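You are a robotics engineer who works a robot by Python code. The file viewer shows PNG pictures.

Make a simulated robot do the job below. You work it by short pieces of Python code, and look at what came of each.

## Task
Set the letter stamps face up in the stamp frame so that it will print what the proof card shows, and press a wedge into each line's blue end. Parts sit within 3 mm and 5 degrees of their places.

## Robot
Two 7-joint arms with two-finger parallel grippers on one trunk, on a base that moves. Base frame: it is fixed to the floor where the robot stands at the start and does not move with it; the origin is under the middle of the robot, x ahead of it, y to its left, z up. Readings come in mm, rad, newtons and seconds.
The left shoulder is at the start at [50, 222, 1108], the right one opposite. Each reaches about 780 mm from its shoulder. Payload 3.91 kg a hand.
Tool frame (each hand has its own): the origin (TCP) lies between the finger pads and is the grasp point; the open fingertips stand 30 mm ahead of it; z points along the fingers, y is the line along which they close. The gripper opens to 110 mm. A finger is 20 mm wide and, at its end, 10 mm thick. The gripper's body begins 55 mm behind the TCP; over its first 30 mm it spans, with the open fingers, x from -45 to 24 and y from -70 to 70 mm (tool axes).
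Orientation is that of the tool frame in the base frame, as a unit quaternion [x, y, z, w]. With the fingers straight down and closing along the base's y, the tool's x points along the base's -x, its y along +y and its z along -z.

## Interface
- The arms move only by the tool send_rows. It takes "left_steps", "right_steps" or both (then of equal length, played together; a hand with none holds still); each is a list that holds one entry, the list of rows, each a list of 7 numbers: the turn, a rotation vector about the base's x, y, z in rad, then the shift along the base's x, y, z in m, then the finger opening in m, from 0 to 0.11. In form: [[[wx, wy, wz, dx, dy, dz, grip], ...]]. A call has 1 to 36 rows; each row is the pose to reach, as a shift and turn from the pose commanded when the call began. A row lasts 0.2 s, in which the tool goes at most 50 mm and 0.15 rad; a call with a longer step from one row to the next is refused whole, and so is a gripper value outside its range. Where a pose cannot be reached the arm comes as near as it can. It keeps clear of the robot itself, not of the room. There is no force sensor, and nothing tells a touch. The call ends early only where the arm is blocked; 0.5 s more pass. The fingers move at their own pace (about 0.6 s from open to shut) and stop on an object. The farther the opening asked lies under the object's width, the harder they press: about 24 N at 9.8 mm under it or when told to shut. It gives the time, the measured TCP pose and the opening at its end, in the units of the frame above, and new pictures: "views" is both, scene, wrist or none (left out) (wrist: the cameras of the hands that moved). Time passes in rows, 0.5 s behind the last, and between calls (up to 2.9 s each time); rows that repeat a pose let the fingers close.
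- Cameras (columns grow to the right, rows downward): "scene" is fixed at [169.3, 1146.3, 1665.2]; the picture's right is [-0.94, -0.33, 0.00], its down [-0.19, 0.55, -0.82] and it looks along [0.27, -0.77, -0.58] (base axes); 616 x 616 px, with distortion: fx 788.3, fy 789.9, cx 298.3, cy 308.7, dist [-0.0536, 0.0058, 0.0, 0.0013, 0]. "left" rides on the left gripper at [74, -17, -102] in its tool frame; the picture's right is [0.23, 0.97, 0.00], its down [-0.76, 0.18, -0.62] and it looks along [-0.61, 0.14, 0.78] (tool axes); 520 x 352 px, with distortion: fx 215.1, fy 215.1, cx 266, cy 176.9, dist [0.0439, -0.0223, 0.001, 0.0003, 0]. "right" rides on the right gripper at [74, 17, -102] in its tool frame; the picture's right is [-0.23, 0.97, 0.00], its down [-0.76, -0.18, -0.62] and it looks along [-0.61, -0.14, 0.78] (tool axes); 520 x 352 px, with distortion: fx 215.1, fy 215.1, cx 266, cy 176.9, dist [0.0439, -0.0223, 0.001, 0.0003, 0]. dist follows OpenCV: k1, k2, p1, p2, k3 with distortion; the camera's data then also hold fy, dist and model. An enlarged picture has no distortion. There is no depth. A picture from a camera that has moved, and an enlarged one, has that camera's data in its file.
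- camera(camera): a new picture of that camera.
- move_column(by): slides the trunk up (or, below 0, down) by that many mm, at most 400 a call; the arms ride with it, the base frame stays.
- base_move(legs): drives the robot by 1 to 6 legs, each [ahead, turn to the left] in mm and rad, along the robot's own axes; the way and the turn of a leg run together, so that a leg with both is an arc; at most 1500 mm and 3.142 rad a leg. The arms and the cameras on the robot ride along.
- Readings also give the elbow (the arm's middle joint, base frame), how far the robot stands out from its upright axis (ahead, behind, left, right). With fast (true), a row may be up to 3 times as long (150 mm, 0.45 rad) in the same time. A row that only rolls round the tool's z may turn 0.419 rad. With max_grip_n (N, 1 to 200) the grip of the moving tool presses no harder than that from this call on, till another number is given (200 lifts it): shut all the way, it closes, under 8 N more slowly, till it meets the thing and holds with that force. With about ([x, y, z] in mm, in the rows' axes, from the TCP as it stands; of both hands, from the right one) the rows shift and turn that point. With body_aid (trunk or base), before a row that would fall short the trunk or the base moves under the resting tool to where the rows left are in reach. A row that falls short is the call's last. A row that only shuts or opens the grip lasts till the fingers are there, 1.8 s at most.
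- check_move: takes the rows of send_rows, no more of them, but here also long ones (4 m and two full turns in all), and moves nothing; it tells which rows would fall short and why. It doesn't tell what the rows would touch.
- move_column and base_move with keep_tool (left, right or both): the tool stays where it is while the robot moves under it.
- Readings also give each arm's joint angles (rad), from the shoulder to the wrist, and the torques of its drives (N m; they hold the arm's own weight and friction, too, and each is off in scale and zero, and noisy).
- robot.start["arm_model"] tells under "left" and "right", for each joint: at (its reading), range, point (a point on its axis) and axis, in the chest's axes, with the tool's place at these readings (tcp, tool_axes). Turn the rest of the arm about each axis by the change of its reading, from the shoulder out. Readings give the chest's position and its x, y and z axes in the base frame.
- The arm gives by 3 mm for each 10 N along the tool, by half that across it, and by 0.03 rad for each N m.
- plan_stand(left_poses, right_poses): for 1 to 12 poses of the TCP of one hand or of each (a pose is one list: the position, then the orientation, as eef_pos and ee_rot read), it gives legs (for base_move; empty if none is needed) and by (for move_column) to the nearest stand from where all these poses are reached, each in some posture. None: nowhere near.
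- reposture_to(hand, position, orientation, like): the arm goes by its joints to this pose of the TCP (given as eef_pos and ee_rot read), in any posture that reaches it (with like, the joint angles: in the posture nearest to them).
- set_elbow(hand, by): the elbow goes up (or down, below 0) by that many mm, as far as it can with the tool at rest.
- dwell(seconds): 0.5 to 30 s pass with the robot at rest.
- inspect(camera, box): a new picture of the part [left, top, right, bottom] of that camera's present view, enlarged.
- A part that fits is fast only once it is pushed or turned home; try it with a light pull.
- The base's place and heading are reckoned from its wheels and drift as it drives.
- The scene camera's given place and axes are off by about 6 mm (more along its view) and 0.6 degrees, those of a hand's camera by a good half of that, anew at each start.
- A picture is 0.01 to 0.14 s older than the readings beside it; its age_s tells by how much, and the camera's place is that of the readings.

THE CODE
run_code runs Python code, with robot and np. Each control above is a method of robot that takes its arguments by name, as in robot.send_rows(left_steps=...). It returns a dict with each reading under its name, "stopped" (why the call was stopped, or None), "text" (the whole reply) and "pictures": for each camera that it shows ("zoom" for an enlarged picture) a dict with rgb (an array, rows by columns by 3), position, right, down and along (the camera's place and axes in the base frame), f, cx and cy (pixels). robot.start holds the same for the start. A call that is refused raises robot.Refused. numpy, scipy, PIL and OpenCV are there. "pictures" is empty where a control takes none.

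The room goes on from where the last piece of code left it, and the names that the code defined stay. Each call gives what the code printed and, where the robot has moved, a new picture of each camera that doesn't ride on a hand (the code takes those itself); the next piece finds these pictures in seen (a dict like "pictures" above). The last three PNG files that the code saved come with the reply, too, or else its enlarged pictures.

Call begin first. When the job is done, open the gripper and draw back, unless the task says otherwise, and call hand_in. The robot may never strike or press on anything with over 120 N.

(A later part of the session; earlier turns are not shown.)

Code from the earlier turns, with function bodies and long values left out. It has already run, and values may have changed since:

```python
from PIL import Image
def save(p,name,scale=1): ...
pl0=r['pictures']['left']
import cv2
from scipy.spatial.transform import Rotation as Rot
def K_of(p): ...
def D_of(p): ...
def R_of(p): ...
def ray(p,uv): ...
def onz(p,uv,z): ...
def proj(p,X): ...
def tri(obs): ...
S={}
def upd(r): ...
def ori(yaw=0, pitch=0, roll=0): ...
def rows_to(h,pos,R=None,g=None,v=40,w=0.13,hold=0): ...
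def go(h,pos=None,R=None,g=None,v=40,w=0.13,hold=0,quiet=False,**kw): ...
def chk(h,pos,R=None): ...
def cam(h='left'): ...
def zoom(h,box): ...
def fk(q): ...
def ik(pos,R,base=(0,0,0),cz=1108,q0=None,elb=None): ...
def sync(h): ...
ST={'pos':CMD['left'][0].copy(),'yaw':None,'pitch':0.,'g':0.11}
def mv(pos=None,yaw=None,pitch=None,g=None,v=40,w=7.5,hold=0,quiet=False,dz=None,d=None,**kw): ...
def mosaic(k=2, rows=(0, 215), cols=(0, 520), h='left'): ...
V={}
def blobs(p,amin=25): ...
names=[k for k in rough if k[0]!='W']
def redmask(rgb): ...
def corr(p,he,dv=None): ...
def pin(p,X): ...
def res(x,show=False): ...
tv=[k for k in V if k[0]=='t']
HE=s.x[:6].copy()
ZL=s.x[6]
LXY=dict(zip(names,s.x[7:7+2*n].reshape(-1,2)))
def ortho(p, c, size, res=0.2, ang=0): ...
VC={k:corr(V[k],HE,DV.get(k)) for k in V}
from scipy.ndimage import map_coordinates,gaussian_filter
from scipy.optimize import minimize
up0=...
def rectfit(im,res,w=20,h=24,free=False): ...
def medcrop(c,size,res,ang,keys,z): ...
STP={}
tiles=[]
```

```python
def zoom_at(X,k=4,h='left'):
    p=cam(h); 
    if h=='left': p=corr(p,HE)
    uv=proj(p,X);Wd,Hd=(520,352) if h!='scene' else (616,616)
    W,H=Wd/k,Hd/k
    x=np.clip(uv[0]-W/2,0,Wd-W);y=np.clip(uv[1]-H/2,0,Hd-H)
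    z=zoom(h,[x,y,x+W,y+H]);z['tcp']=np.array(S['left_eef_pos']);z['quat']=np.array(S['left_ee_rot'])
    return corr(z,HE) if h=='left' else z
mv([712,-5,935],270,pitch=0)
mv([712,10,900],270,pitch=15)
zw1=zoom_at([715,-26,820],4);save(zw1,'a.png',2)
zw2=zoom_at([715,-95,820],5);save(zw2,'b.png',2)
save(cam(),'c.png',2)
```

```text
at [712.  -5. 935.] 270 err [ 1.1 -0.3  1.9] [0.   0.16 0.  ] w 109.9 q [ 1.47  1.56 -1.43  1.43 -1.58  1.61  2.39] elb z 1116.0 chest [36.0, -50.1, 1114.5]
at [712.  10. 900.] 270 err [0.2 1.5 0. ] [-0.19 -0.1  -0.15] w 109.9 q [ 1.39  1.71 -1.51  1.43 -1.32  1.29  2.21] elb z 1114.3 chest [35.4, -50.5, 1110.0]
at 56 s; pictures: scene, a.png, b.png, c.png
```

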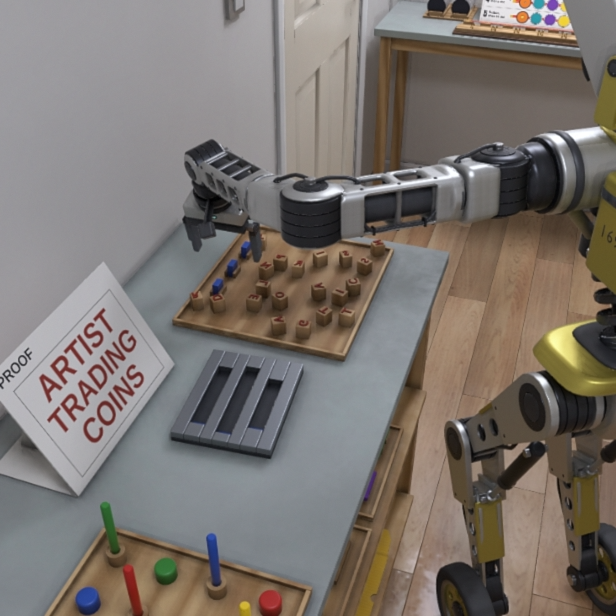

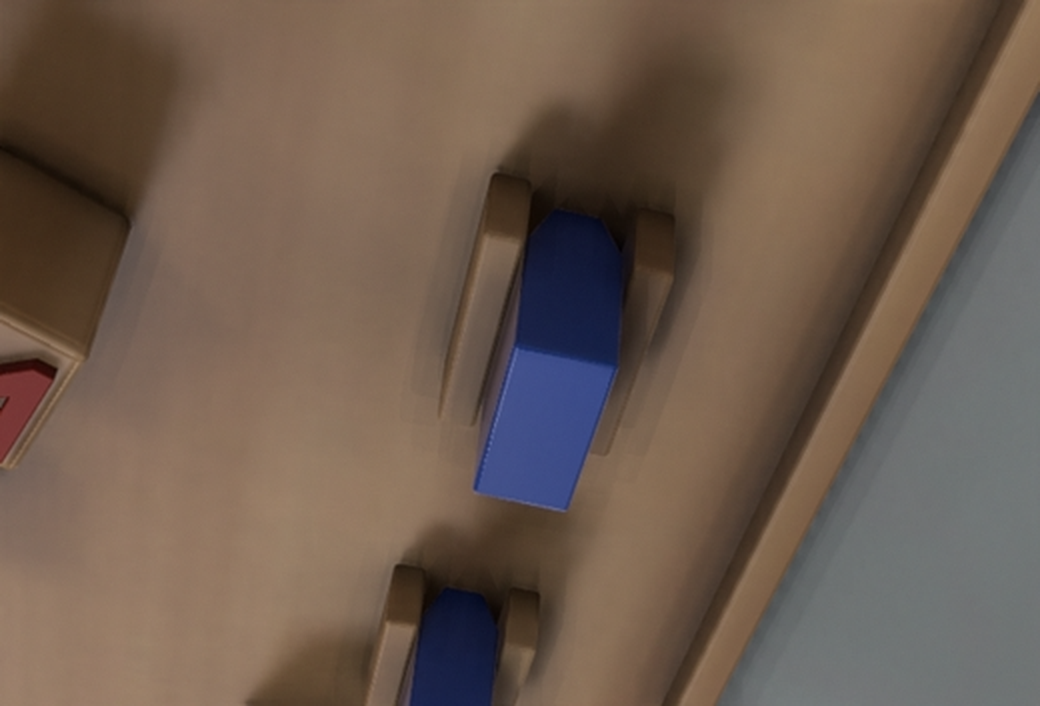

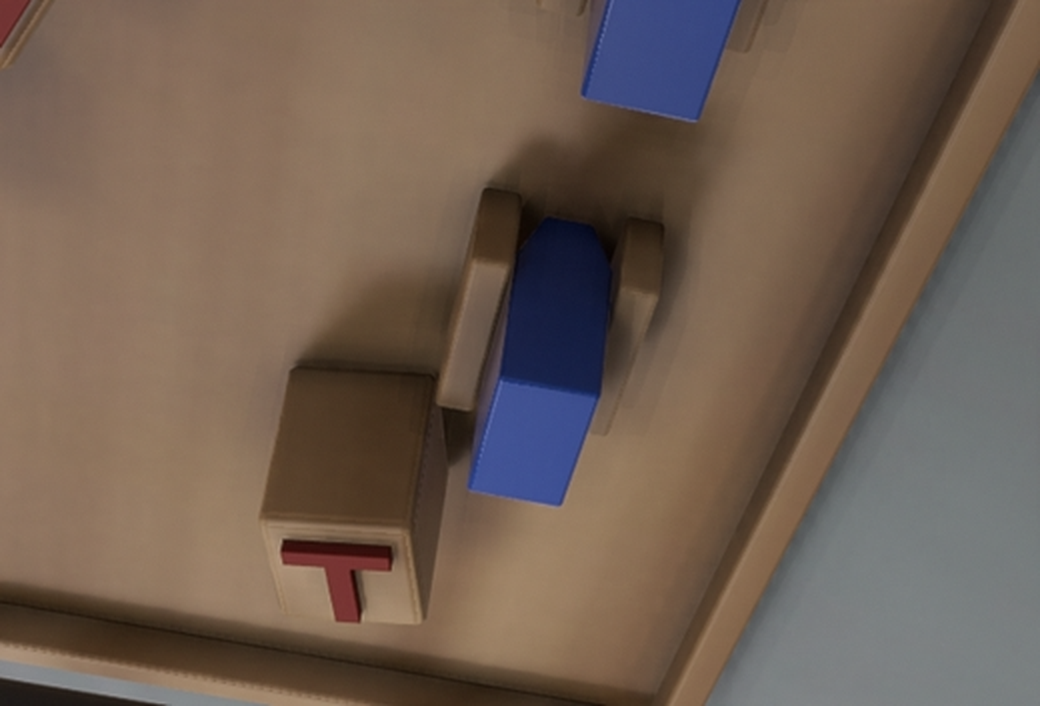

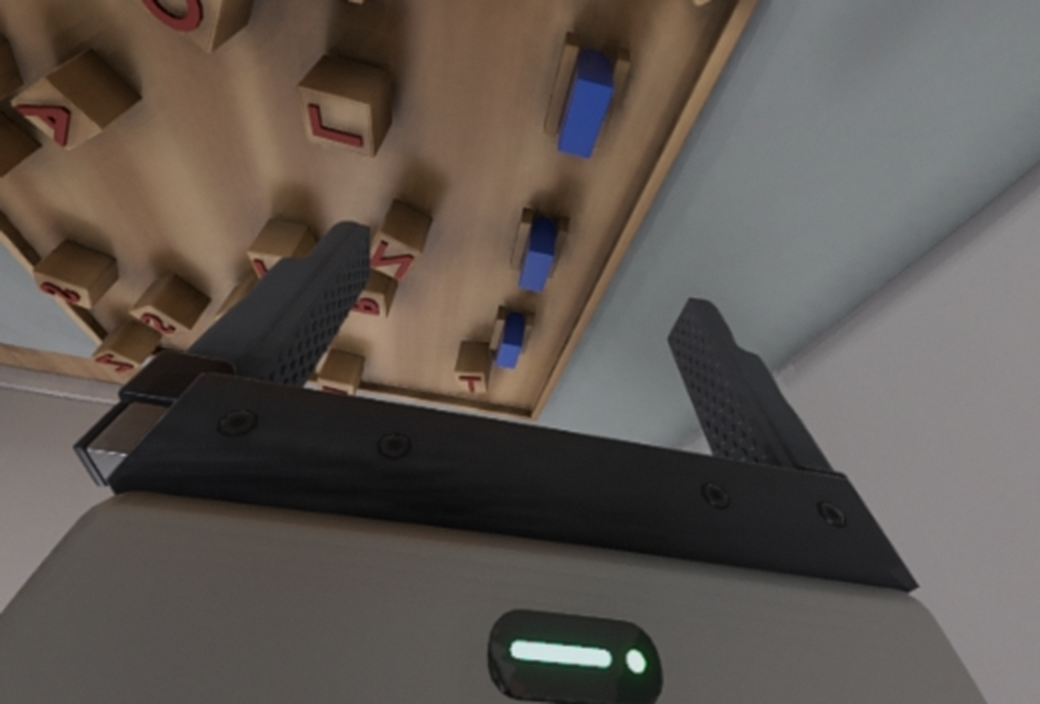

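```python
ZF=831.4
def rect_plane(p,c,eu,er,size,res=0.1,grid=5):
    H=int(size[0]/res);W=int(size[1]/res);u,v=np.meshgrid(np.arange(W),np.arange(H))
    X=np.asarray(c,float)+(-(v-(H-1)/2)*res)[...,None]*np.asarray(eu,float)+((u-(W-1)/2)*res)[...,None]*np.asarray(er,float)
    uv=pin(p,X.reshape(-1,3)).reshape(H,W,2).astype(np.float32)
    im=cv2.remap(np.asarray(p['rgb']).astype(np.uint8),uv[...,0],uv[...,1],cv2.INTER_CUBIC)
    return im
def ticks(im,res,grid=5,gamma=0.7):
    im=(255*(im/255.)**gamma).astype(np.uint8).copy();H,W=im.shape[:2]
    for i in np.arange(-40,41)*grid:
        for j in np.arange(-40,41)*grid:
            x=int(round((W-1)/2+i/res));y=int(round((H-1)/2+j/res))
            if 0<=x<W and 0<=y<H: cv2.circle(im,(x,y),2 if (i==0 and j==0) else 1,(0,255,0) if (i==0 or j==0) else (255,255,0),-1)
    return im
tiles=[]
for k in names:
    im,nv=medcrop(STP[k][:2],(36,36),0.15,STP[k][2],tv,ZF)
    x,sc=rectfit(im,0.15,19.5,23.5);a=np.radians(STP[k][2])
    c=np.array(STP[k][:2])+x[0]*np.array([np.cos(a),np.sin(a)])+x[1]*np.array([-np.sin(a),np.cos(a)])
    STP[k]=[c[0],c[1],STP[k][2]+x[2]]
    im,nv=medcrop(c,(32,32),0.2,STP[k][2],tv,ZF);im=im.copy()
    for p_ in[(30,20),(129,20),(30,139),(129,139)]: cv2.circle(im,p_,2,(0,255,0),-1)
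    cv2.putText(im,k,(2,14),0,.5,(255,255,255),1);tiles.append(im)
Image.fromarray(np.vstack([np.hstack(tiles[i*7:i*7+7]) for i in range(3)])).save('a.png')
print({k:np.round(v,1).tolist() for k,v in STP.items()})
W0={'W1':(716.5,-95.5),'W2':(716.5,-26.5),'W3':(716.5,43)}
rowsim=[]
for kk in['t3','t4','t8','t9','t13']:
    rowsim.append(np.hstack([ticks(ortho(VC[kk],(*W0[w],ZF),(26,40),0.125),0.125) for w in['W3','W2','W1']]))
Image.fromarray(np.vstack(rowsim)).save('b.png')
a=np.radians(STP['T1'][2]);eu=np.array([np.cos(a),np.sin(a),0]);el=np.array([-np.sin(a),np.cos(a),0])
Image.fromarray(np.hstack([ticks(rect_plane(zw1,(716.5,-26.5+12,816),(0,0,1),(1,0,0),(50,40),0.1),0.1),ticks(rect_plane(zw2,(716.5,-95.5+12,816),(0,0,1),(1,0,0),(50,40),0.1),0.1),ticks(rect_plane(zw2,np.r_[STP['T1'][:2],816]+12*eu,(0,0,1),-el,(50,30),0.1),0.1)])).save('c.png')
```

```text
{'T1': [698.6, -133.1, 102.5], 'I1': [608.4, -172.6, -7.6], 'P': [635.2, -73.1, -0.2], 'N1': [651.6, -37.2, 68.0], 'R1': [595.1, -63.4, -86.7], 'I2': [565.8, -111.1, 46.4], 'S1': [518.1, -125.9, 125.2], 'S2': [476.0, -112.2, -22.0], 'L': [635.4, 20.8, 0.0], 'O': [593.2, 47.3, 152.2], 'E': [635.5, 67.9, 0.4], 'A1': [534.6, -2.5, 34.2], 'C': [478.2, -36.4, -147.5], 'I3': [492.9, 2.1, -13.4], 'T2': [502.7, 66.8, 67.4], 'T3': [463.5, 57.8, -8.0], 'A2': [570.2, 118.1, 30.7], 'G': [525.4, 114.4, -175.0], 'R2': [737.9, 95.0, 127.6], 'D': [697.9, 90.7, -135.4], 'N2': [467.6, -184.3, 38.6]}
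at 56 s; pictures: a.png, b.png, c.png
```

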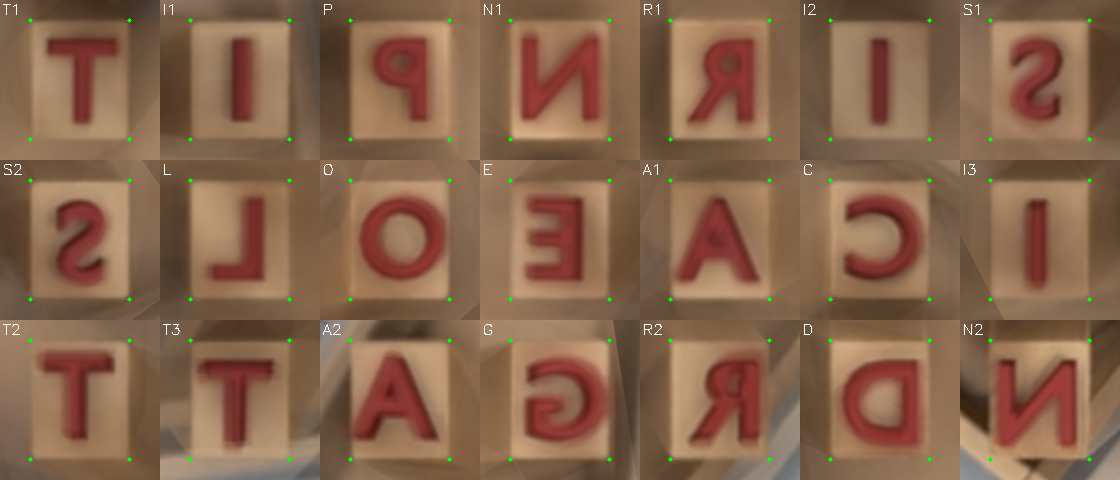

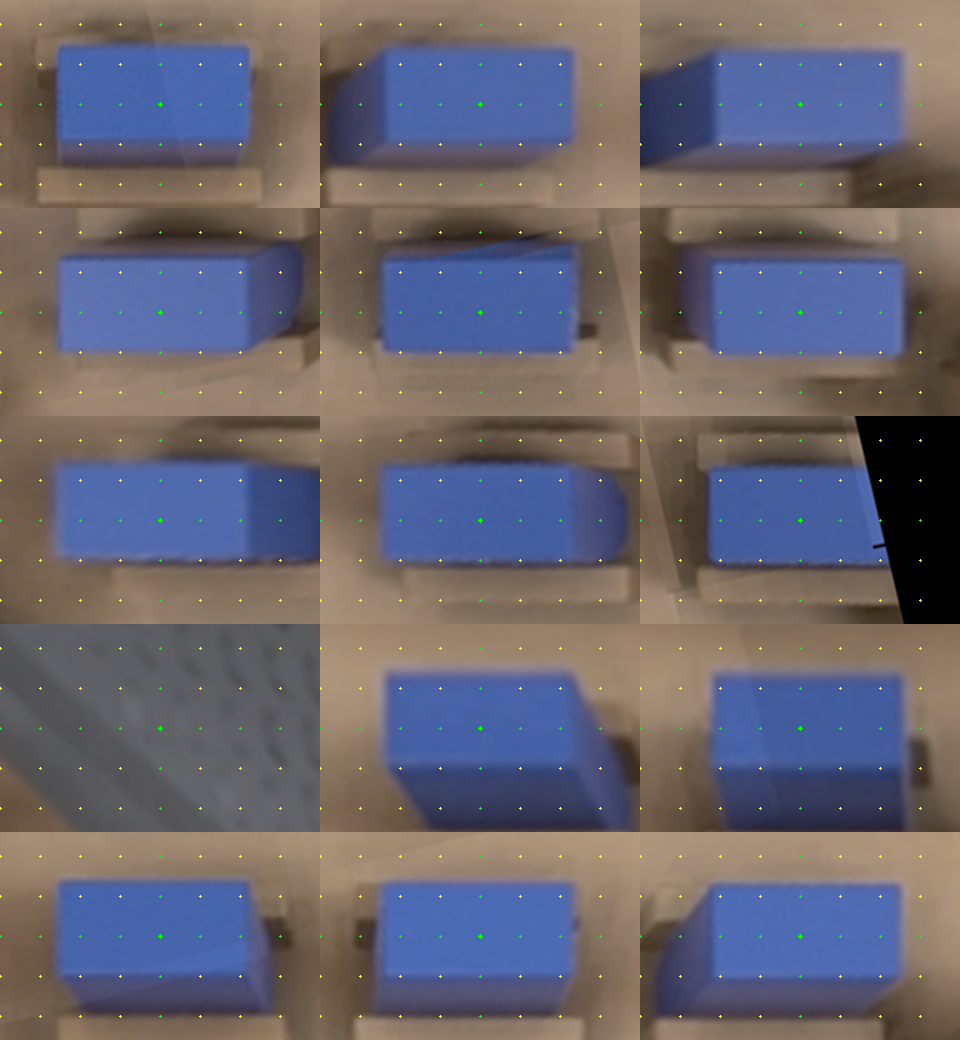

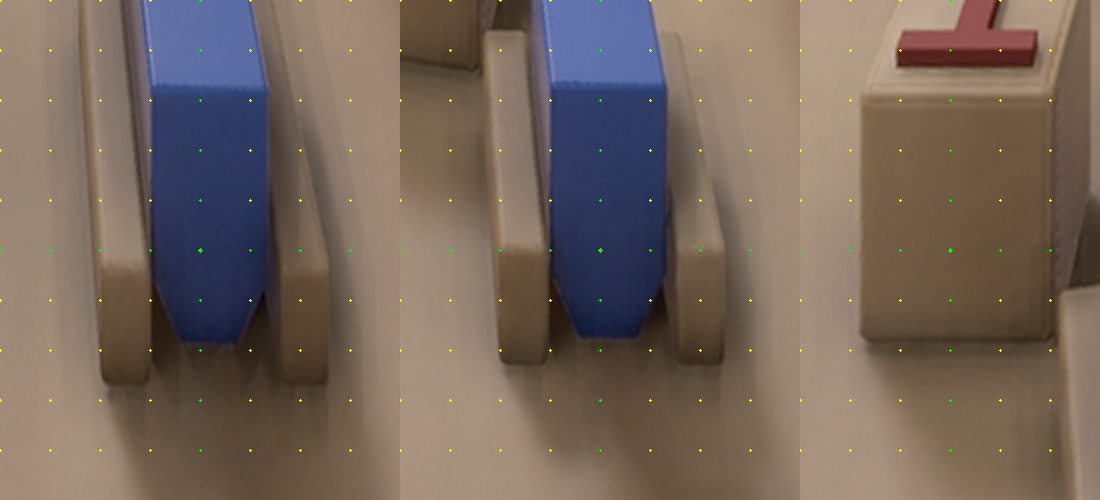

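```python
WP={'W1':[717.2,-96.6,90],'W2':[717.4,-26.5,90],'W3':[717.5,43.7,90]}
# corners of the end blocks, by eye
pts={'far -y end, +x':{'f90':(318,176),'f180':(684,187),'f270':(572,513)},
'mid -y end, +x':{'f90':(456,164),'f180':(669,323),'f270':(475,518)},
'mid -y end, -x':{'f90':(526,177),'f180':(654,379),'f270':(424,513)},
'near -y end, -x':{'f90':(638,262),'f180':(577,465),'f270':(329,462)},
'far +y end, -x':{'f90':(375,507),'f180':(270,190),'f270':(600,181)},
'near +y end, +x':{'f90':(516,509),'f180':(305,373),'f270':(399,177)},
'blue mid +x':{'f90':(421,496),'f180':(289,259),'f270':(537,169)},
}
for k,v in pts.items(): print(k,tri([(VC[a],b) for a,b in v.items()]))
```

```text
far -y end, +x (array([626.59, 250.44, 821.97]), [array([-0.6, -1. ]), array([-0. ,  3.3]), array([ 1.7, -0.9])])
mid -y end, +x (array([583.85, 236.89, 821.92]), [array([-1.1, -0.2]), array([0.9, 1.9]), array([ 0.5, -1.2])])
mid -y end, -x (array([561.24, 234.5 , 822.6 ]), [array([-0.9, -2.4]), array([-1.3,  3.1]), array([ 1.8, -0.8])])
near -y end, -x (array([516.5 , 251.12, 822.26]), [array([-1. , -1.6]), array([-1. ,  1.6]), array([ 0.5, -0.3])])
far +y end, -x (array([593.44, 381.18, 821.05]), [array([-1. , -0.4]), array([0.9, 2.3]), array([ 0.8, -1.3])])
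near +y end, +x (array([530.31, 366.72, 820.78]), [array([-0.2, -1. ]), array([-0.1,  2.6]), array([ 2.4, -1.1])])
blue mid +x (array([572.44, 376.9 , 812.95]), [array([1.7, 1.6]), array([-1.1, -5.5]), array([-3. ,  2.9])])
at 56 s; pictures: none, as the robot has not moved
```

```python
mv([640,100,960],270,pitch=0)
mv([565,345,900],275);V['g1']=mosaic(3,cols=(130,440))
mv([570,290,900],275);V['g2']=mosaic(3,cols=(130,440))
mv([570,300,900],185);V['g3']=mosaic(3,cols=(60,480))
mv([570,270,900],95);V['g4']=mosaic(3,cols=(130,440))
mv([565,340,900],95);V['g5']=mosaic(3,cols=(130,440))
for k in['g1','g2','g3','g4','g5']: VC[k]=corr(V[k],HE)
ims=[ticks(ortho(VC[k],(567,312,822.3),(170,210),0.2,5),0.2,10,0.8) for k in['g1','g3','g4']]
for n_,im in zip('abc',ims): Image.fromarray(im).save(n_+'.png')
```

```text
at [640. 100. 960.] 270 err [-1.4 -0.6  0.2] [ 0.16 -0.16 -0.08] w 109.9 q [ 1.41  2.   -1.36  1.79 -1.49  1.61  2.33] elb z 1138.5 chest [36.1, -50.1, 1112.3]
at [565. 345. 900.] 275 err [ 2.1 -0.7  0.2] [-0.08  0.08 -0.06] w 109.9 q [ 1.45  2.48 -1.65  1.56 -1.47  1.42  1.68] elb z 1132.7 chest [37.0, -51.2, 1107.1]
at [570. 290. 900.] 275 err [ 0.3 -0.8  1.2] [ 0.16  0.01 -0.06] w 109.9 q [ 1.41  2.45 -1.63  1.73 -1.48  1.4   1.88] elb z 1138.1 chest [37.0, -51.0, 1107.1]
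at [570. 300. 900.] 185 err [ 1.8  0.6 -1.3] [-0.12  0.22  0.16] w 109.9 q [ 1.46  2.46 -1.63  1.69 -1.5   1.43  0.27] elb z 1127.1 chest [37.0, -51.1, 1106.8]
at [570. 270. 900.] 95 err [ 2.  -0.6  0.2] [ 0.17 -0.15  0.11] w 109.9 q [ 1.5   2.44 -1.64  1.78 -1.55  1.45 -1.19] elb z 1126.4 chest [36.1, -50.0, 1110.0]
at [565. 340. 900.] 95 err [1.5 0.8 0.9] [-0.08 -0.08 -0.22] w 109.9 q [ 1.5   2.48 -1.64  1.58 -1.51  1.46 -1.45] elb z 1121.8 chest [36.2, -49.6, 1107.2]
at 66 s; pictures: scene, a.png, b.png, c.png
```

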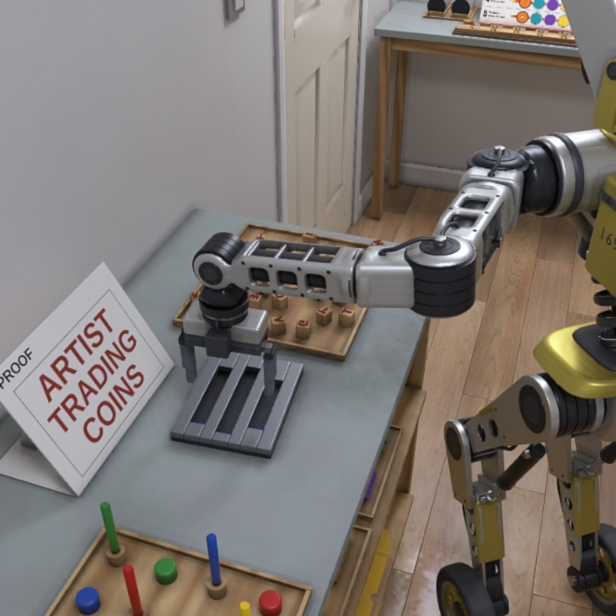

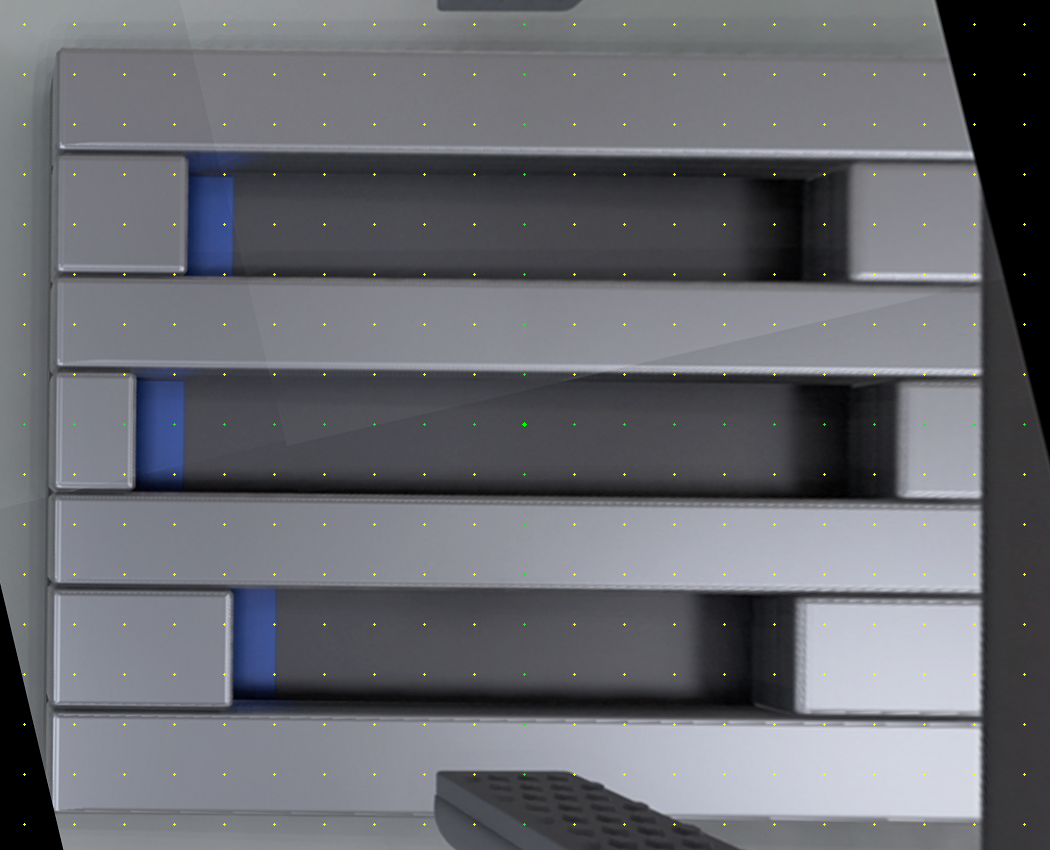

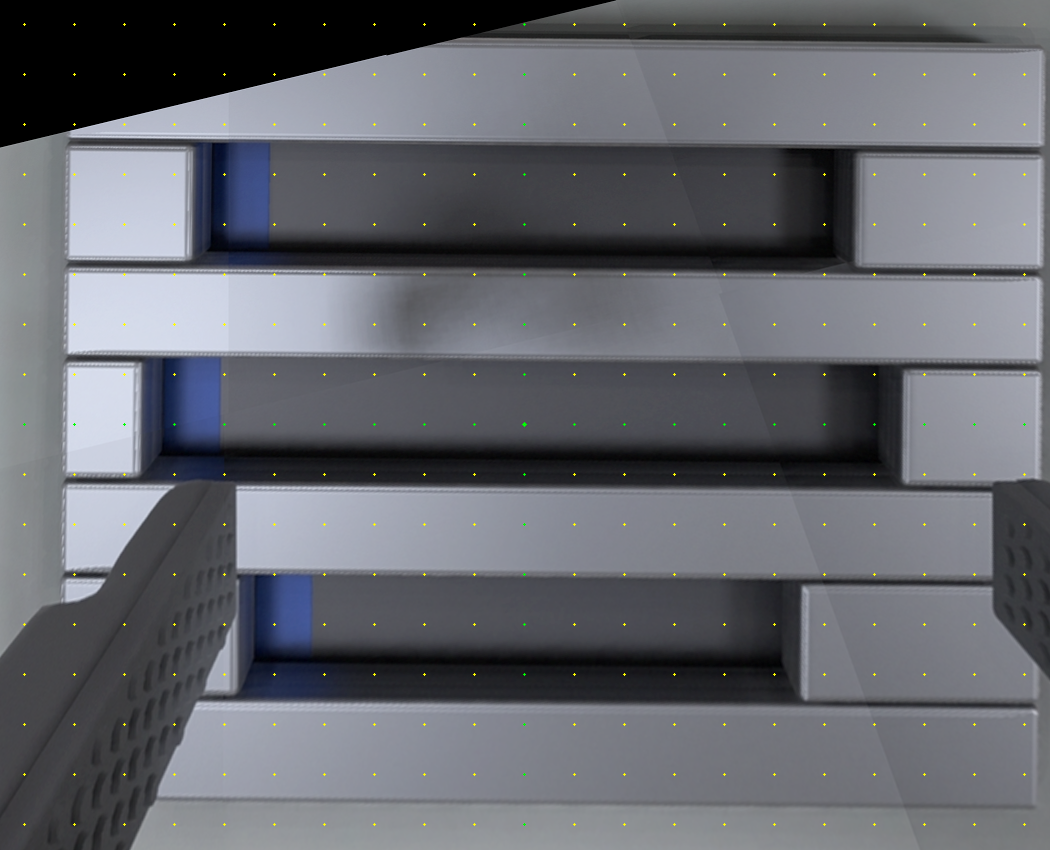

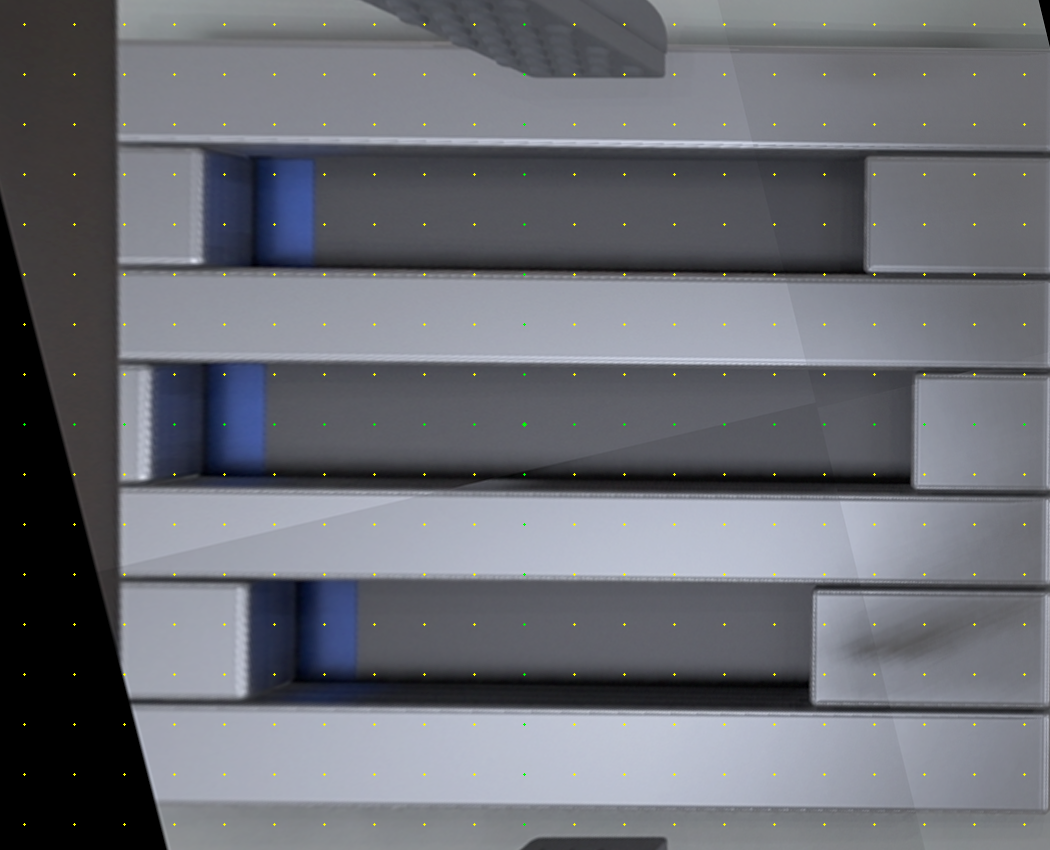

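```python
FR={'c':np.array([568.,311.]),'a':4.5,'zt':820.5,'zf':810.}
def f2w(u,l,z):
    a=np.radians(FR['a']);u,l,z=np.broadcast_arrays(u,l,z)
    return np.stack([FR['c'][0]+u*np.cos(a)-l*np.sin(a),FR['c'][1]+u*np.sin(a)+l*np.cos(a),z+0.],-1)
def w2f(X):
    X=np.asarray(X,float);a=np.radians(FR['a']);d=X[...,:2]-FR['c']
    return np.stack([d[...,0]*np.cos(a)+d[...,1]*np.sin(a),-d[...,0]*np.sin(a)+d[...,1]*np.cos(a)],-1)
def samp(p,X,ch=None):
    uv=pin(p,X.reshape(-1,3));im=np.asarray(p['rgb']).astype(np.float32)
    g=im.mean(2) if ch is None else ch(im)
    return map_coordinates(g,uv.T[::-1],order=1,cval=np.nan).reshape(X.shape[:-1])
import matplotlib;matplotlib.use('Agg');import matplotlib.pyplot as plt
fv=['g1','g2','g3','g4','g5','f90','f180','f270']
fig,ax=plt.subplots(4,1,figsize=(14,11))
U=np.arange(-62,62,.05)
for k in fv:
    for a_,(l0,l1) in zip(ax[:2],[(82,88),(-88,-80)]):
        a_.plot(U,np.nanmean(samp(VC[k],f2w(U[:,None],np.linspace(l0,l1,20)[None],FR['zt'])),1),lw=.8,label=k)
    for a_,L in zip(ax[2:],[np.arange(55,100,.05),np.arange(-100,-55,.05)]):
        a_.plot(L,np.nanmean(samp(VC[k],f2w(np.linspace(-6,6,20)[None],L[:,None],FR['zt'])),1),lw=.8,label=k)
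for a_ in ax:a_.grid();
ax[0].legend(ncol=8);plt.tight_layout();plt.savefig('a.png',dpi=90);plt.close()
```

```text
Traceback (most recent call last):
  File "code27", line 12, in <module>
    import matplotlib;matplotlib.use('Agg');import matplotlib.pyplot as plt
    ^^^^^^^^^^^^^^^^^
ModuleNotFoundError: No module named 'matplotlib'
at 66 s; pictures: none, as the robot has not moved
```

```python
fv=['g1','g2','g3','g4','g5','f90','f180','f270']
from scipy.ndimage import gaussian_filter1d
def groove(p,u0,l0,l1,z,rng=2.5):
    U=np.arange(u0-rng,u0+rng,.05);pr=samp(p,f2w(U[:,None],np.linspace(l0,l1,15)[None],z)).mean(1)
    if np.isnan(pr).any():return np.nan
    pr=gaussian_filter1d(pr,5);i=pr.argmin()
    return U[i] if min(pr[:i+1].max(),pr[i:].max())-pr[i]>12 else np.nan
def edge_l(p,l0,u0,z,sgn,rng=3,ch=None,hw=6):
    L=np.arange(l0-rng,l0+rng,.05);pr=samp(p,f2w(np.linspace(u0-hw,u0+hw,25)[None],L[:,None],z),ch).mean(1)
    if np.isnan(pr).any():return np.nan
    g=sgn*gaussian_filter1d(pr,5,order=1);i=g.argmax()
    return L[i] if g[i]>0.4 else np.nan
G0=[55.6,31.1,12.25,-12.25,-31.1,-55.6]
blue=lambda im:im[...,2]-im[...,0]
for k in fv:
    p=VC[k]
    print(k,'+l',np.array([groove(p,u,81,88,FR['zt']-.5) for u in G0])-G0,'-l',np.array([groove(p,u,-90,-82,FR['zt']-.5) for u in G0])-G0)
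for k in fv:
    p=VC[k]
    print(k,'+end',np.array([edge_l(p,l,u,FR['zt'],1) for u,l in[(43.3,67),(0,77),(-43.3,57)]]),'-end',np.array([edge_l(p,l,u,FR['zt'],-1) for u,l in[(43.3,-66),(0,-76),(-43.3,-56)]]),'blue',np.array([edge_l(p,l,u,FR['zf'],1,4,blue,4) for u,l in[(43.3,55),(0,65),(-43.3,45)]]),w2f(p['position']),p['position'][2].round())
```

```text
g1 +l [-1.9  nan  nan  nan  nan  nan] -l [nan nan nan nan nan nan]
g2 +l [nan nan nan nan nan nan] -l [-1.65   nan   nan   nan   nan   nan]
g3 +l [-1.   -1.2  -1.45 -1.65   nan   nan] -l [-1.15 -1.3  -1.55 -1.75   nan   nan]
g4 +l [-0.75 -1.1  -1.45 -1.7    nan   nan] -l [-1.   -1.35 -1.65   nan   nan   nan]
g5 +l [-0.7  -1.   -1.35 -1.65   nan   nan] -l [nan nan nan nan nan nan]
f90 +l [-0.55 -0.85 -1.2  -1.45 -1.8    nan] -l [-0.65 -1.   -1.4  -1.75   nan   nan]
f180 +l [-0.5  -0.75 -1.05 -1.3    nan   nan] -l [-0.4  -0.7  -1.   -1.25 -1.55 -1.75]
f270 +l [-0.7  -1.05 -1.45 -1.85   nan   nan] -l [-1.  -1.4 -1.8  nan  nan  nan]
g1 +end [68.55 78.65 59.05] -end [-65.1  -75.35 -55.1 ] blue [56.4  66.5  46.55] [-17.8  109.13] 1005.0
g2 +end [nan nan nan] -end [-66.05 -76.05 -55.8 ] blue [55.7  nan  nan] [-17.44  52.52] 1007.0
g3 +end [68.55 78.65 58.6 ] -end [-65.3  -75.25 -55.1 ] blue [55.7  65.8  45.85] [78.2  7. ] 1004.0
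g4 +end [67.7  77.85 57.9 ] -end [-66.05 -76.35 -56.15] blue [54.55 64.6  44.65] [  15.98 -118.23] 1005.0
g5 +end [67.8  77.95 58.  ] -end [   nan    nan -56.25] blue [54.85 64.95 45.  ] [ 16.99 -46.67] 1006.0
f90 +end [69.3  79.35 59.35] -end [-64.9  -75.05 -54.8 ] blue [56.15 66.2  46.2 ] [   0.36 -115.86] 1057.0
f180 +end [69.05 79.1  58.95] -end [-65.3  -75.3  -55.15] blue [56.15 66.2  46.1 ] [88.94  1.2 ] 1055.0
f270 +end [67.5  77.65 57.95] -end [-66.95 -77.   -56.6 ] blue [55.3  65.45 45.4 ] [ -7.52 105.29] 1056.0
at 66 s; pictures: none, as the robot has not moved
```

```python
FR['c']=f2w(-1.4,1.3,0)[:2];FR['a']=4.45;FR['zt']=820.6;FR['zf']=808.6
print(FR)
# camera in tool frame
Ps=[];Rs=[]
for k,p in V.items():
    Rt=Rot.from_quat(p['quat']);q=corr(p,HE)
    Ps.append(Rt.inv().apply(q['position']-p['tcp']));Rs.append(Rt.inv()*Rot.from_matrix(R_of(q)))
CP=np.mean(Ps,0);CR=Rot.concatenate(Rs).mean().as_matrix();print(CP,np.std(Ps,0),CR)
def intool(p):
    q=dict(p);q.update(position=CP,right=CR[:,0],down=CR[:,1],along=CR[:,2]);return q
pt=intool(V['f90'])
ims=[ticks(rect_plane(pt,(0,s*55,20),(0,0,-1),(1,0,0),(40,40),0.08),0.08,5,0.5) for s in(-1,1)]
Image.fromarray(np.hstack(ims)).save('a.png')
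print('rim',tri([(VC['t1'],(857,76)),(VC['t13'],(246,-40))])[0] if 0 else '',tri([(VC['t4'],(820,93)),(VC['t13'],(828,124))]))
def rectpts(c,a,hu,hl,n=12):
    a=np.radians(a);eu=np.array([np.cos(a),np.sin(a)]);el=np.array([-np.sin(a),np.cos(a)]);t=np.linspace(-1,1,n)
    return np.array(c)+np.vstack([np.outer(t*hu,eu)+s*hl*el for s in(-1,1)]+[np.outer(t*hl,el)+s*hu*eu for s in(-1,1)])
def sdf(P,c,a,hu,hl):
    a=np.radians(a);d=P-np.array(c);q=np.abs(np.c_[d@[np.cos(a),np.sin(a)],d@[-np.sin(a),np.cos(a)]])-[hu,hl]
    return np.linalg.norm(np.maximum(q,0),axis=1)+np.minimum(q.max(1),0)
def clear(k,up,op=36,off=2.5,gone=()):
    x,y,_=(STP|WP)[k];a=np.radians(up);eu=np.array([np.cos(a),np.sin(a)]);el=np.array([-np.sin(a),np.cos(a)])
    P=np.vstack([rectpts(np.array([x,y])+off*el+s*(op/2+5.5)*eu,up,5.5,10) for s in(-1,1)])
    ds=[(sdf(P,v[:2],v[2],12,6 if j[0]=='W' else 10).min().round(1),j) for j,v in(STP|WP).items() if j!=k and j not in gone]
    return [(float(a),b) for a,b in sorted(ds)[:2]]
for k,v in (STP|WP).items():
    if k not in'PLE':print(k,clear(k,v[2],off=6 if k[0]=='W' else 2.5))
```

```text
{'c': array([566.5 , 312.19]), 'a': 4.45, 'zt': 820.6, 'zf': 808.6}
[  75.76  -16.62 -104.71] [1.05 1.4  0.72] [[ 0.23 -0.76 -0.61]
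 [ 0.97  0.19  0.14]
 [ 0.01 -0.63  0.78]]
rim  (array([ 755.73, -204.03,  811.1 ]), [array([0.4, 0.2]), array([-0.4, -0.1])])
T1 [(10.1, 'W1'), (41.0, 'P')]
I1 [(34.0, 'I2'), (54.9, 'S1')]
N1 [(-2.3, 'P'), (16.8, 'L')]
R1 [(14.4, 'P'), (17.4, 'I2')]
I2 [(6.6, 'S1'), (10.3, 'R1')]
S1 [(1.0, 'S2'), (27.7, 'I2')]
S2 [(-0.1, 'S1'), (42.7, 'I2')]
O [(5.5, 'L'), (16.0, 'E')]
A1 [(0.8, 'I3'), (24.4, 'C')]
C [(4.8, 'I3'), (24.5, 'A1')]
I3 [(-1.9, 'A1'), (22.5, 'C')]
T2 [(6.1, 'T3'), (9.3, 'G')]
T3 [(-3.1, 'T2'), (32.5, 'I3')]
A2 [(1.4, 'G'), (39.8, 'T2')]
G [(0.8, 'A2'), (17.7, 'T2')]
R2 [(9.3, 'D'), (22.9, 'W3')]
D [(-0.5, 'R2'), (22.1, 'W3')]
N2 [(30.4, 'S2'), (36.2, 'S1')]
W1 [(-5.2, 'T1'), (29.1, 'W2')]
W2 [(29.1, 'W1'), (29.2, 'W3')]
W3 [(5.3, 'D'), (16.6, 'R2')]
at 66 s; pictures: a.png
```

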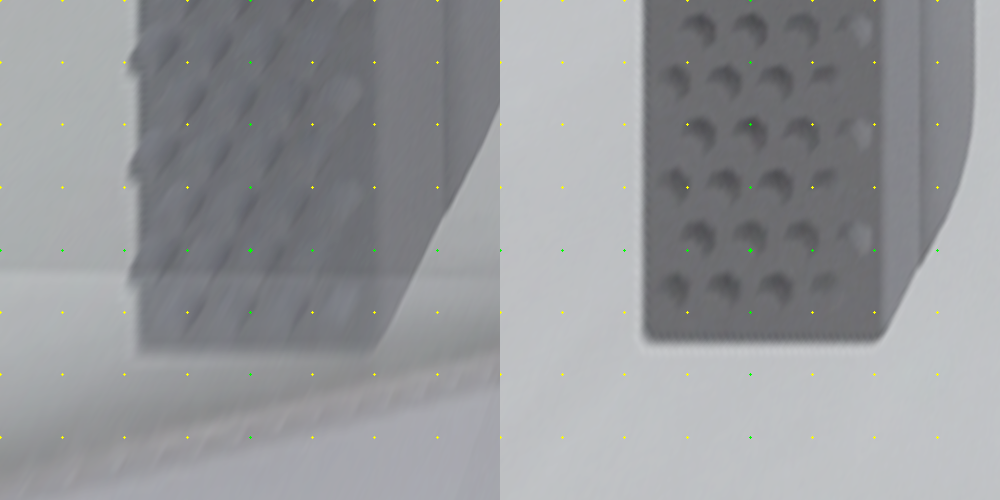

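```python
CP=np.array([74,-17,-102])+CR@HE[:3]
def tool_of(p):
    Rt=R_of(p)@CR.T;return p['position']-Rt@CP,Rt
def yaw_of(Rt): return np.degrees(np.arctan2(-Rt[0,1],Rt[1,1]))
def wrap(a): return (a+180)%360-180
def EU(a): a=np.radians(a);return np.array([np.cos(a),np.sin(a),0])
def EL(a): a=np.radians(a);return np.array([-np.sin(a),np.cos(a),0])
def zoom_tool(Xt,k=4):
    # zoom around a point given in the tool frame
    p=intool(pl0);uv=proj(p,Xt);W,H=520/k,352/k
    x=np.clip(uv[0]-W/2,0,520-W);y=np.clip(uv[1]-H/2,0,352-H)
    return corr(zoom('left',[x,y,x+W,y+H]),HE)
ZG=ZF+30-9.5
def look_stamp(k,up,off=2.5,w=19.5,name='a.png'):
    p=zoom_tool([-off,0,ST['pos'][2]-ZF],4);t,Rt=tool_of(p)
    c=np.r_[(STP|WP)[k][:2],ZF]
    im=ortho(p,c,(40,40),0.1,up)
    imf=im if k[0]!='W' else np.clip(128+im[...,2:3].astype(int)*1.5-im[...,0:1]*1.5,0,255).repeat(3,2).astype(np.uint8)
    x,sc=rectfit(imf,0.1,w,23.5)
    cs=c+x[0]*EU(up)+x[1]*EL(up);au=up+x[2]
    d=cs+off*EL(au)-t;dy=wrap(au-90-yaw_of(Rt))
    big=ortho(p,cs,(70,60),0.1,au).copy()
    for s1 in(-1,1):
        for s2 in(-1,1): cv2.circle(big,(int(299.5+s1*w*5),int(349.5+s2*117.5)),2,(0,255,0),-1)
    Image.fromarray(big).save(name)
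    print(k,'fit',x,round(sc),'need d',d[:2],'(u,l)',round(d@EU(up),2),round(d@EL(up),2),'dyaw',round(dy,2),'tcp z',round(t[2],1))
    return d,dy,t,p
k='A1';up=STP[k][2]
mv(dz=30)
mv(np.r_[STP[k][:2],920]+2.5*EL(up),up-90,g=0.032)
mv(np.r_[STP[k][:2],ZG+20]+2.5*EL(up))
d,dy,t,p=look_stamp(k,up);save(p,'b.png',2)
```

```text
at [565. 340. 930.] 95.0 err [ 1.1 -0.1  0.6] [ 0.01 -0.16 -0.22] w 109.9 q [ 1.47  2.49 -1.54  1.58 -1.49  1.53 -1.44] elb z 1131.8 chest [36.2, -49.5, 1106.7]
at [533.15  -0.46 920.  ] -55.8 err [0.05 0.86 1.1 ] [0.05 0.1  0.15] w 31.9 q [ 1.49  1.92 -1.5   2.24 -1.55  1.55 -2.84] elb z 1115.8 chest [36.3, -50.1, 1109.3]
at [533.15  -0.46 871.9 ] -55.8 err [0.85 1.26 0.7 ] [0.05 0.1  0.15] w 31.9 q [ 1.41  1.9  -1.62  2.23 -1.66  1.38 -2.82] elb z 1122.8 chest [36.3, -50.1, 1109.3]
A1 fit [-3.03 -5.86  0.78] 38 need d [ 0.26 -6.97] (u,l) -3.7 -5.92 dyaw 0.69 tcp z 873.4
at 72 s; pictures: scene, a.png, b.png
```

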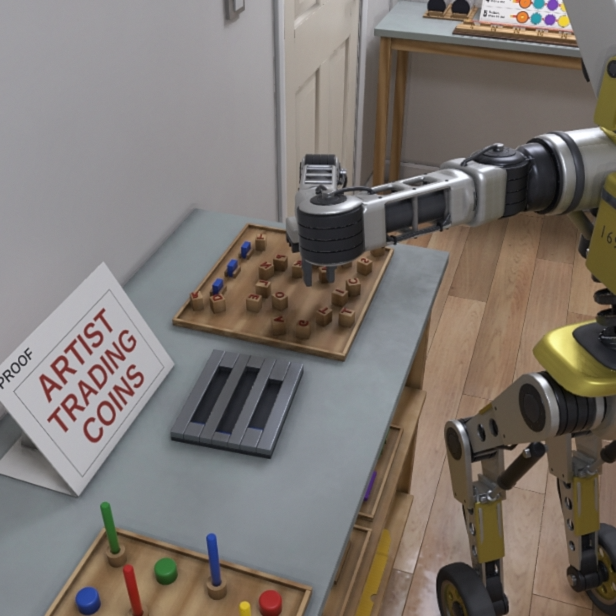

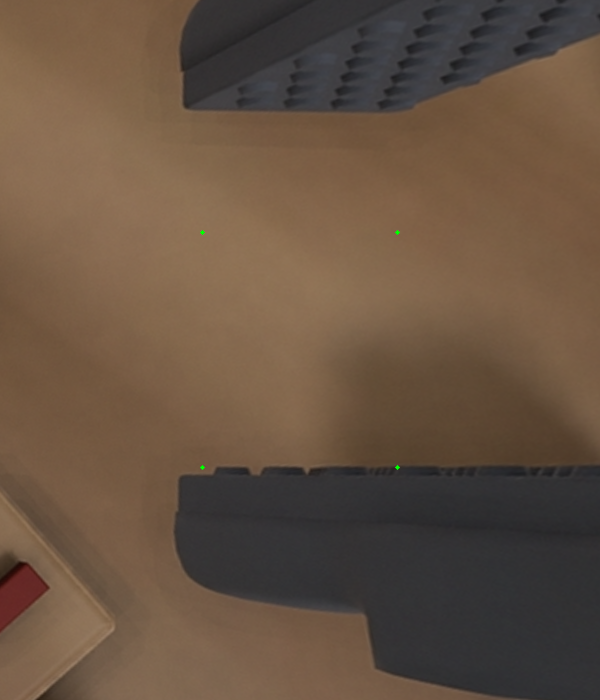

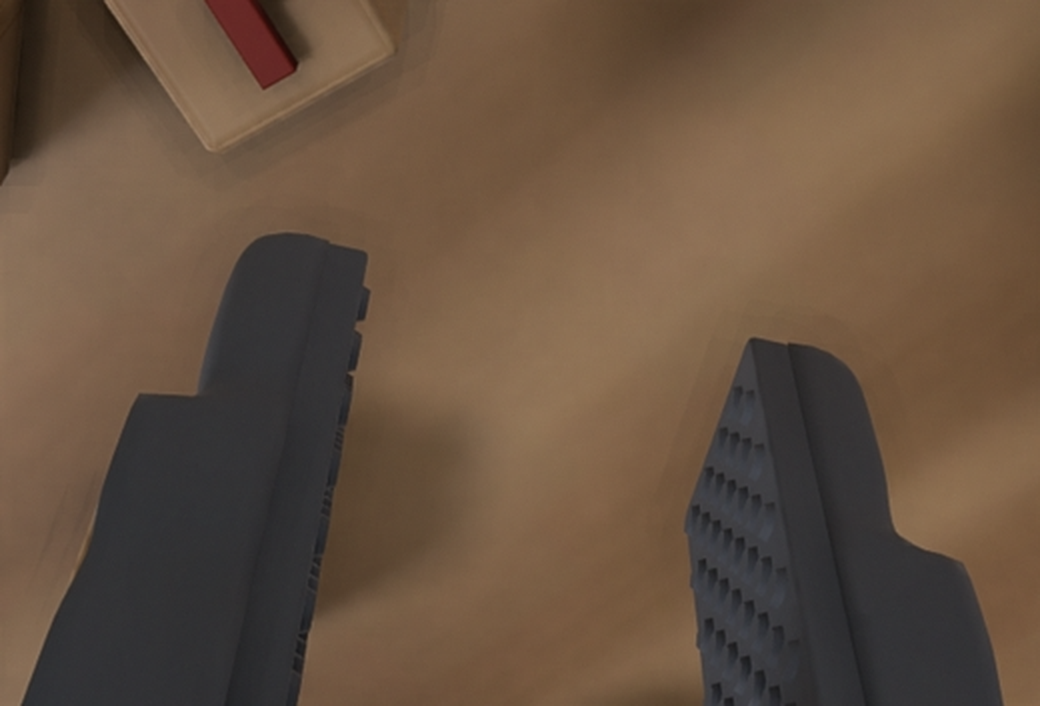

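```python
print(p['position'],t,w2f(t))
pa=corr(cam(),HE)
mv(dz=60,g=0.11)
pb=corr(mosaic(2),HE)
def overlay(p,z=None):
    im=np.asarray(p['rgb']).astype(np.uint8).copy()
    for k,v in (STP|WP).items():
        P=rectpts(v[:2],v[2],12,6 if k[0]=='W' else 10,2)[[0,1,3,2]]
        uv=proj(p,np.c_[P,np.full(4,ZF)])
        if np.abs(uv).max()<1500: cv2.polylines(im,[uv.round().astype(np.int32)],True,(0,255,0),1)
    return im
Image.fromarray(overlay(pa)).resize((1040,704)).save('a.png');Image.fromarray(overlay(pb)).save('b.png')
save(zoom('scene',[160,200,400,380]),'c.png')
```

```text
[477.34  53.14 978.12] [533.65  -0.05 873.44] [ -56.98 -308.75]
at [533.15  -0.46 931.9 ] -55.8 err [1.75 1.56 1.8 ] [-0.26  0.01  0.05] w 110.1 q [ 1.5   1.92 -1.45  2.24 -1.52  1.59 -2.84] elb z 1118.0 chest [35.8, -49.8, 1107.2]
at 73 s; pictures: scene, a.png, b.png, c.png
```

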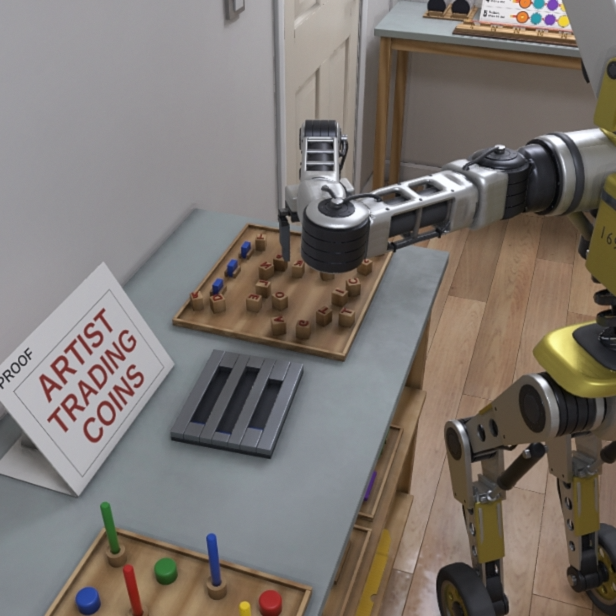

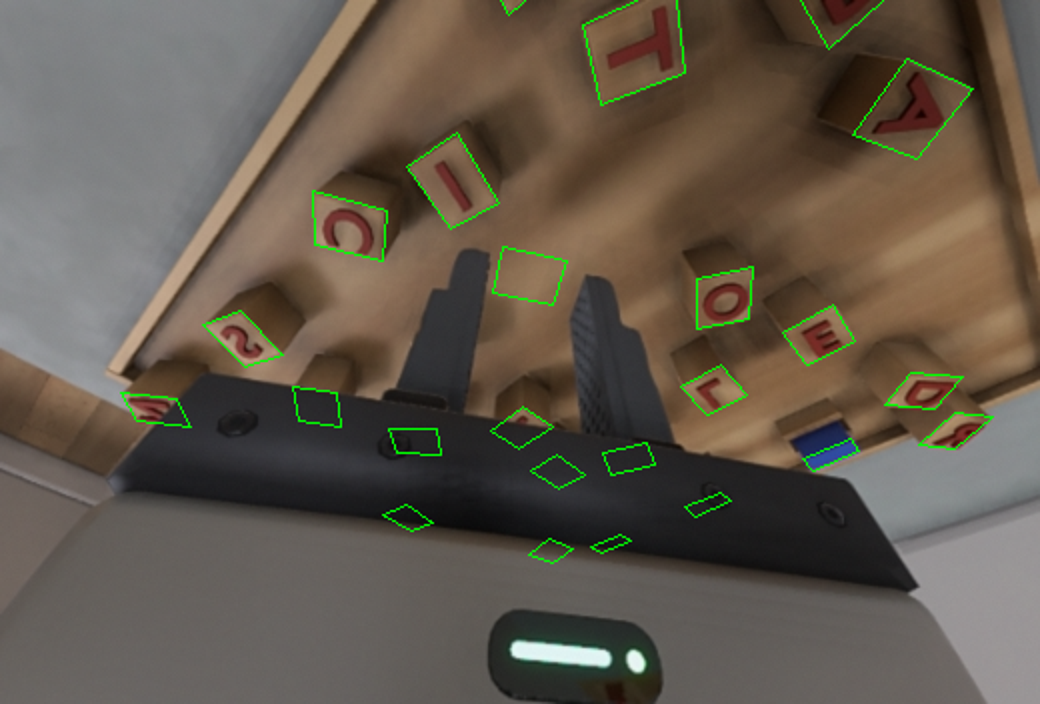

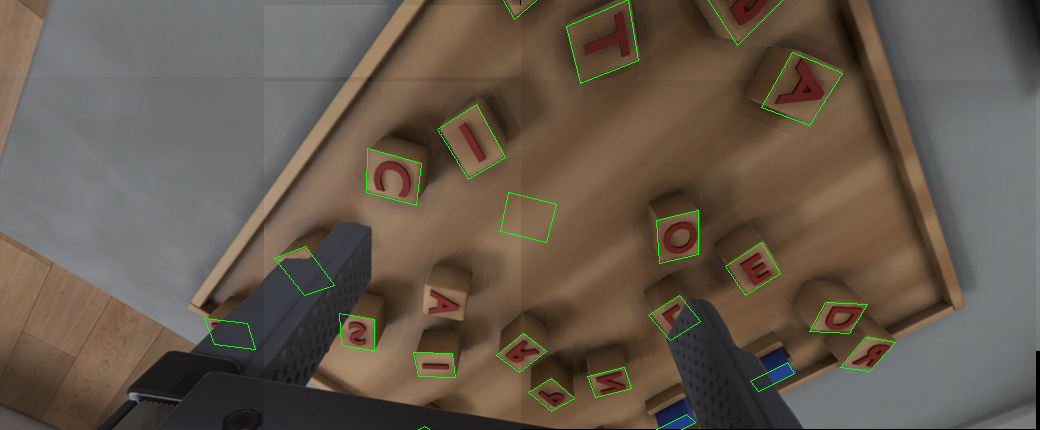

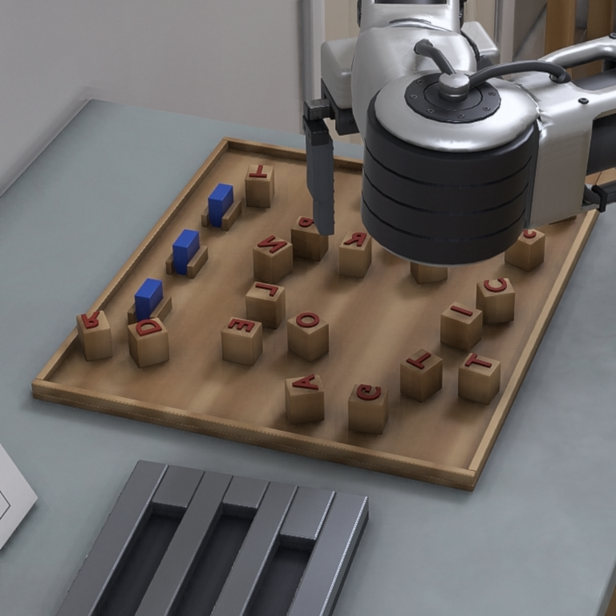

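```python
g=onz(pb,(445,302),ZF);print(g)
mv([545,-50,915],-55.8)
pz=zoom_at(g,4)
im=ortho(pz,g,(40,40),0.1,28);x,sc=rectfit(im,0.1,19.5,23.5);c=g+x[0]*EU(28)+x[1]*EL(28);print(x,sc,c)
STP['A1']=[c[0],c[1],28+x[2]]
Image.fromarray(ticks(ortho(pz,c,(60,60),0.1,STP['A1'][2]),.1)).save('a.png')
Image.fromarray(overlay(corr(mosaic(2),HE))).save('b.png')
for k in['A1','I2','S1','R1','I3','C']: print(k,clear(k,STP[k][2],32))
```

```text
[539.36 -70.23 831.4 ]
at [545. -50. 915.] -55.8 err [1.5 0.2 0.1] [ 0.1  -0.05  0.11] w 110.1 q [ 1.45  1.72 -1.47  2.15 -1.56  1.55 -2.72] elb z 1111.8 chest [35.7, -49.8, 1107.2]
[ 0.17 -2.65  6.92] 139.944446309566 [540.76 -72.49 831.4 ]
A1 [(16.6, 'S1'), (17.8, 'R1')]
I2 [(8.6, 'S1'), (12.2, 'R1')]
S1 [(2.7, 'S2'), (27.4, 'I2')]
R1 [(14.4, 'P'), (18.8, 'I2')]
I3 [(21.3, 'C'), (26.1, 'T3')]
C [(6.2, 'I3'), (37.5, 'S2')]
at 74 s; pictures: scene, a.png, b.png
```

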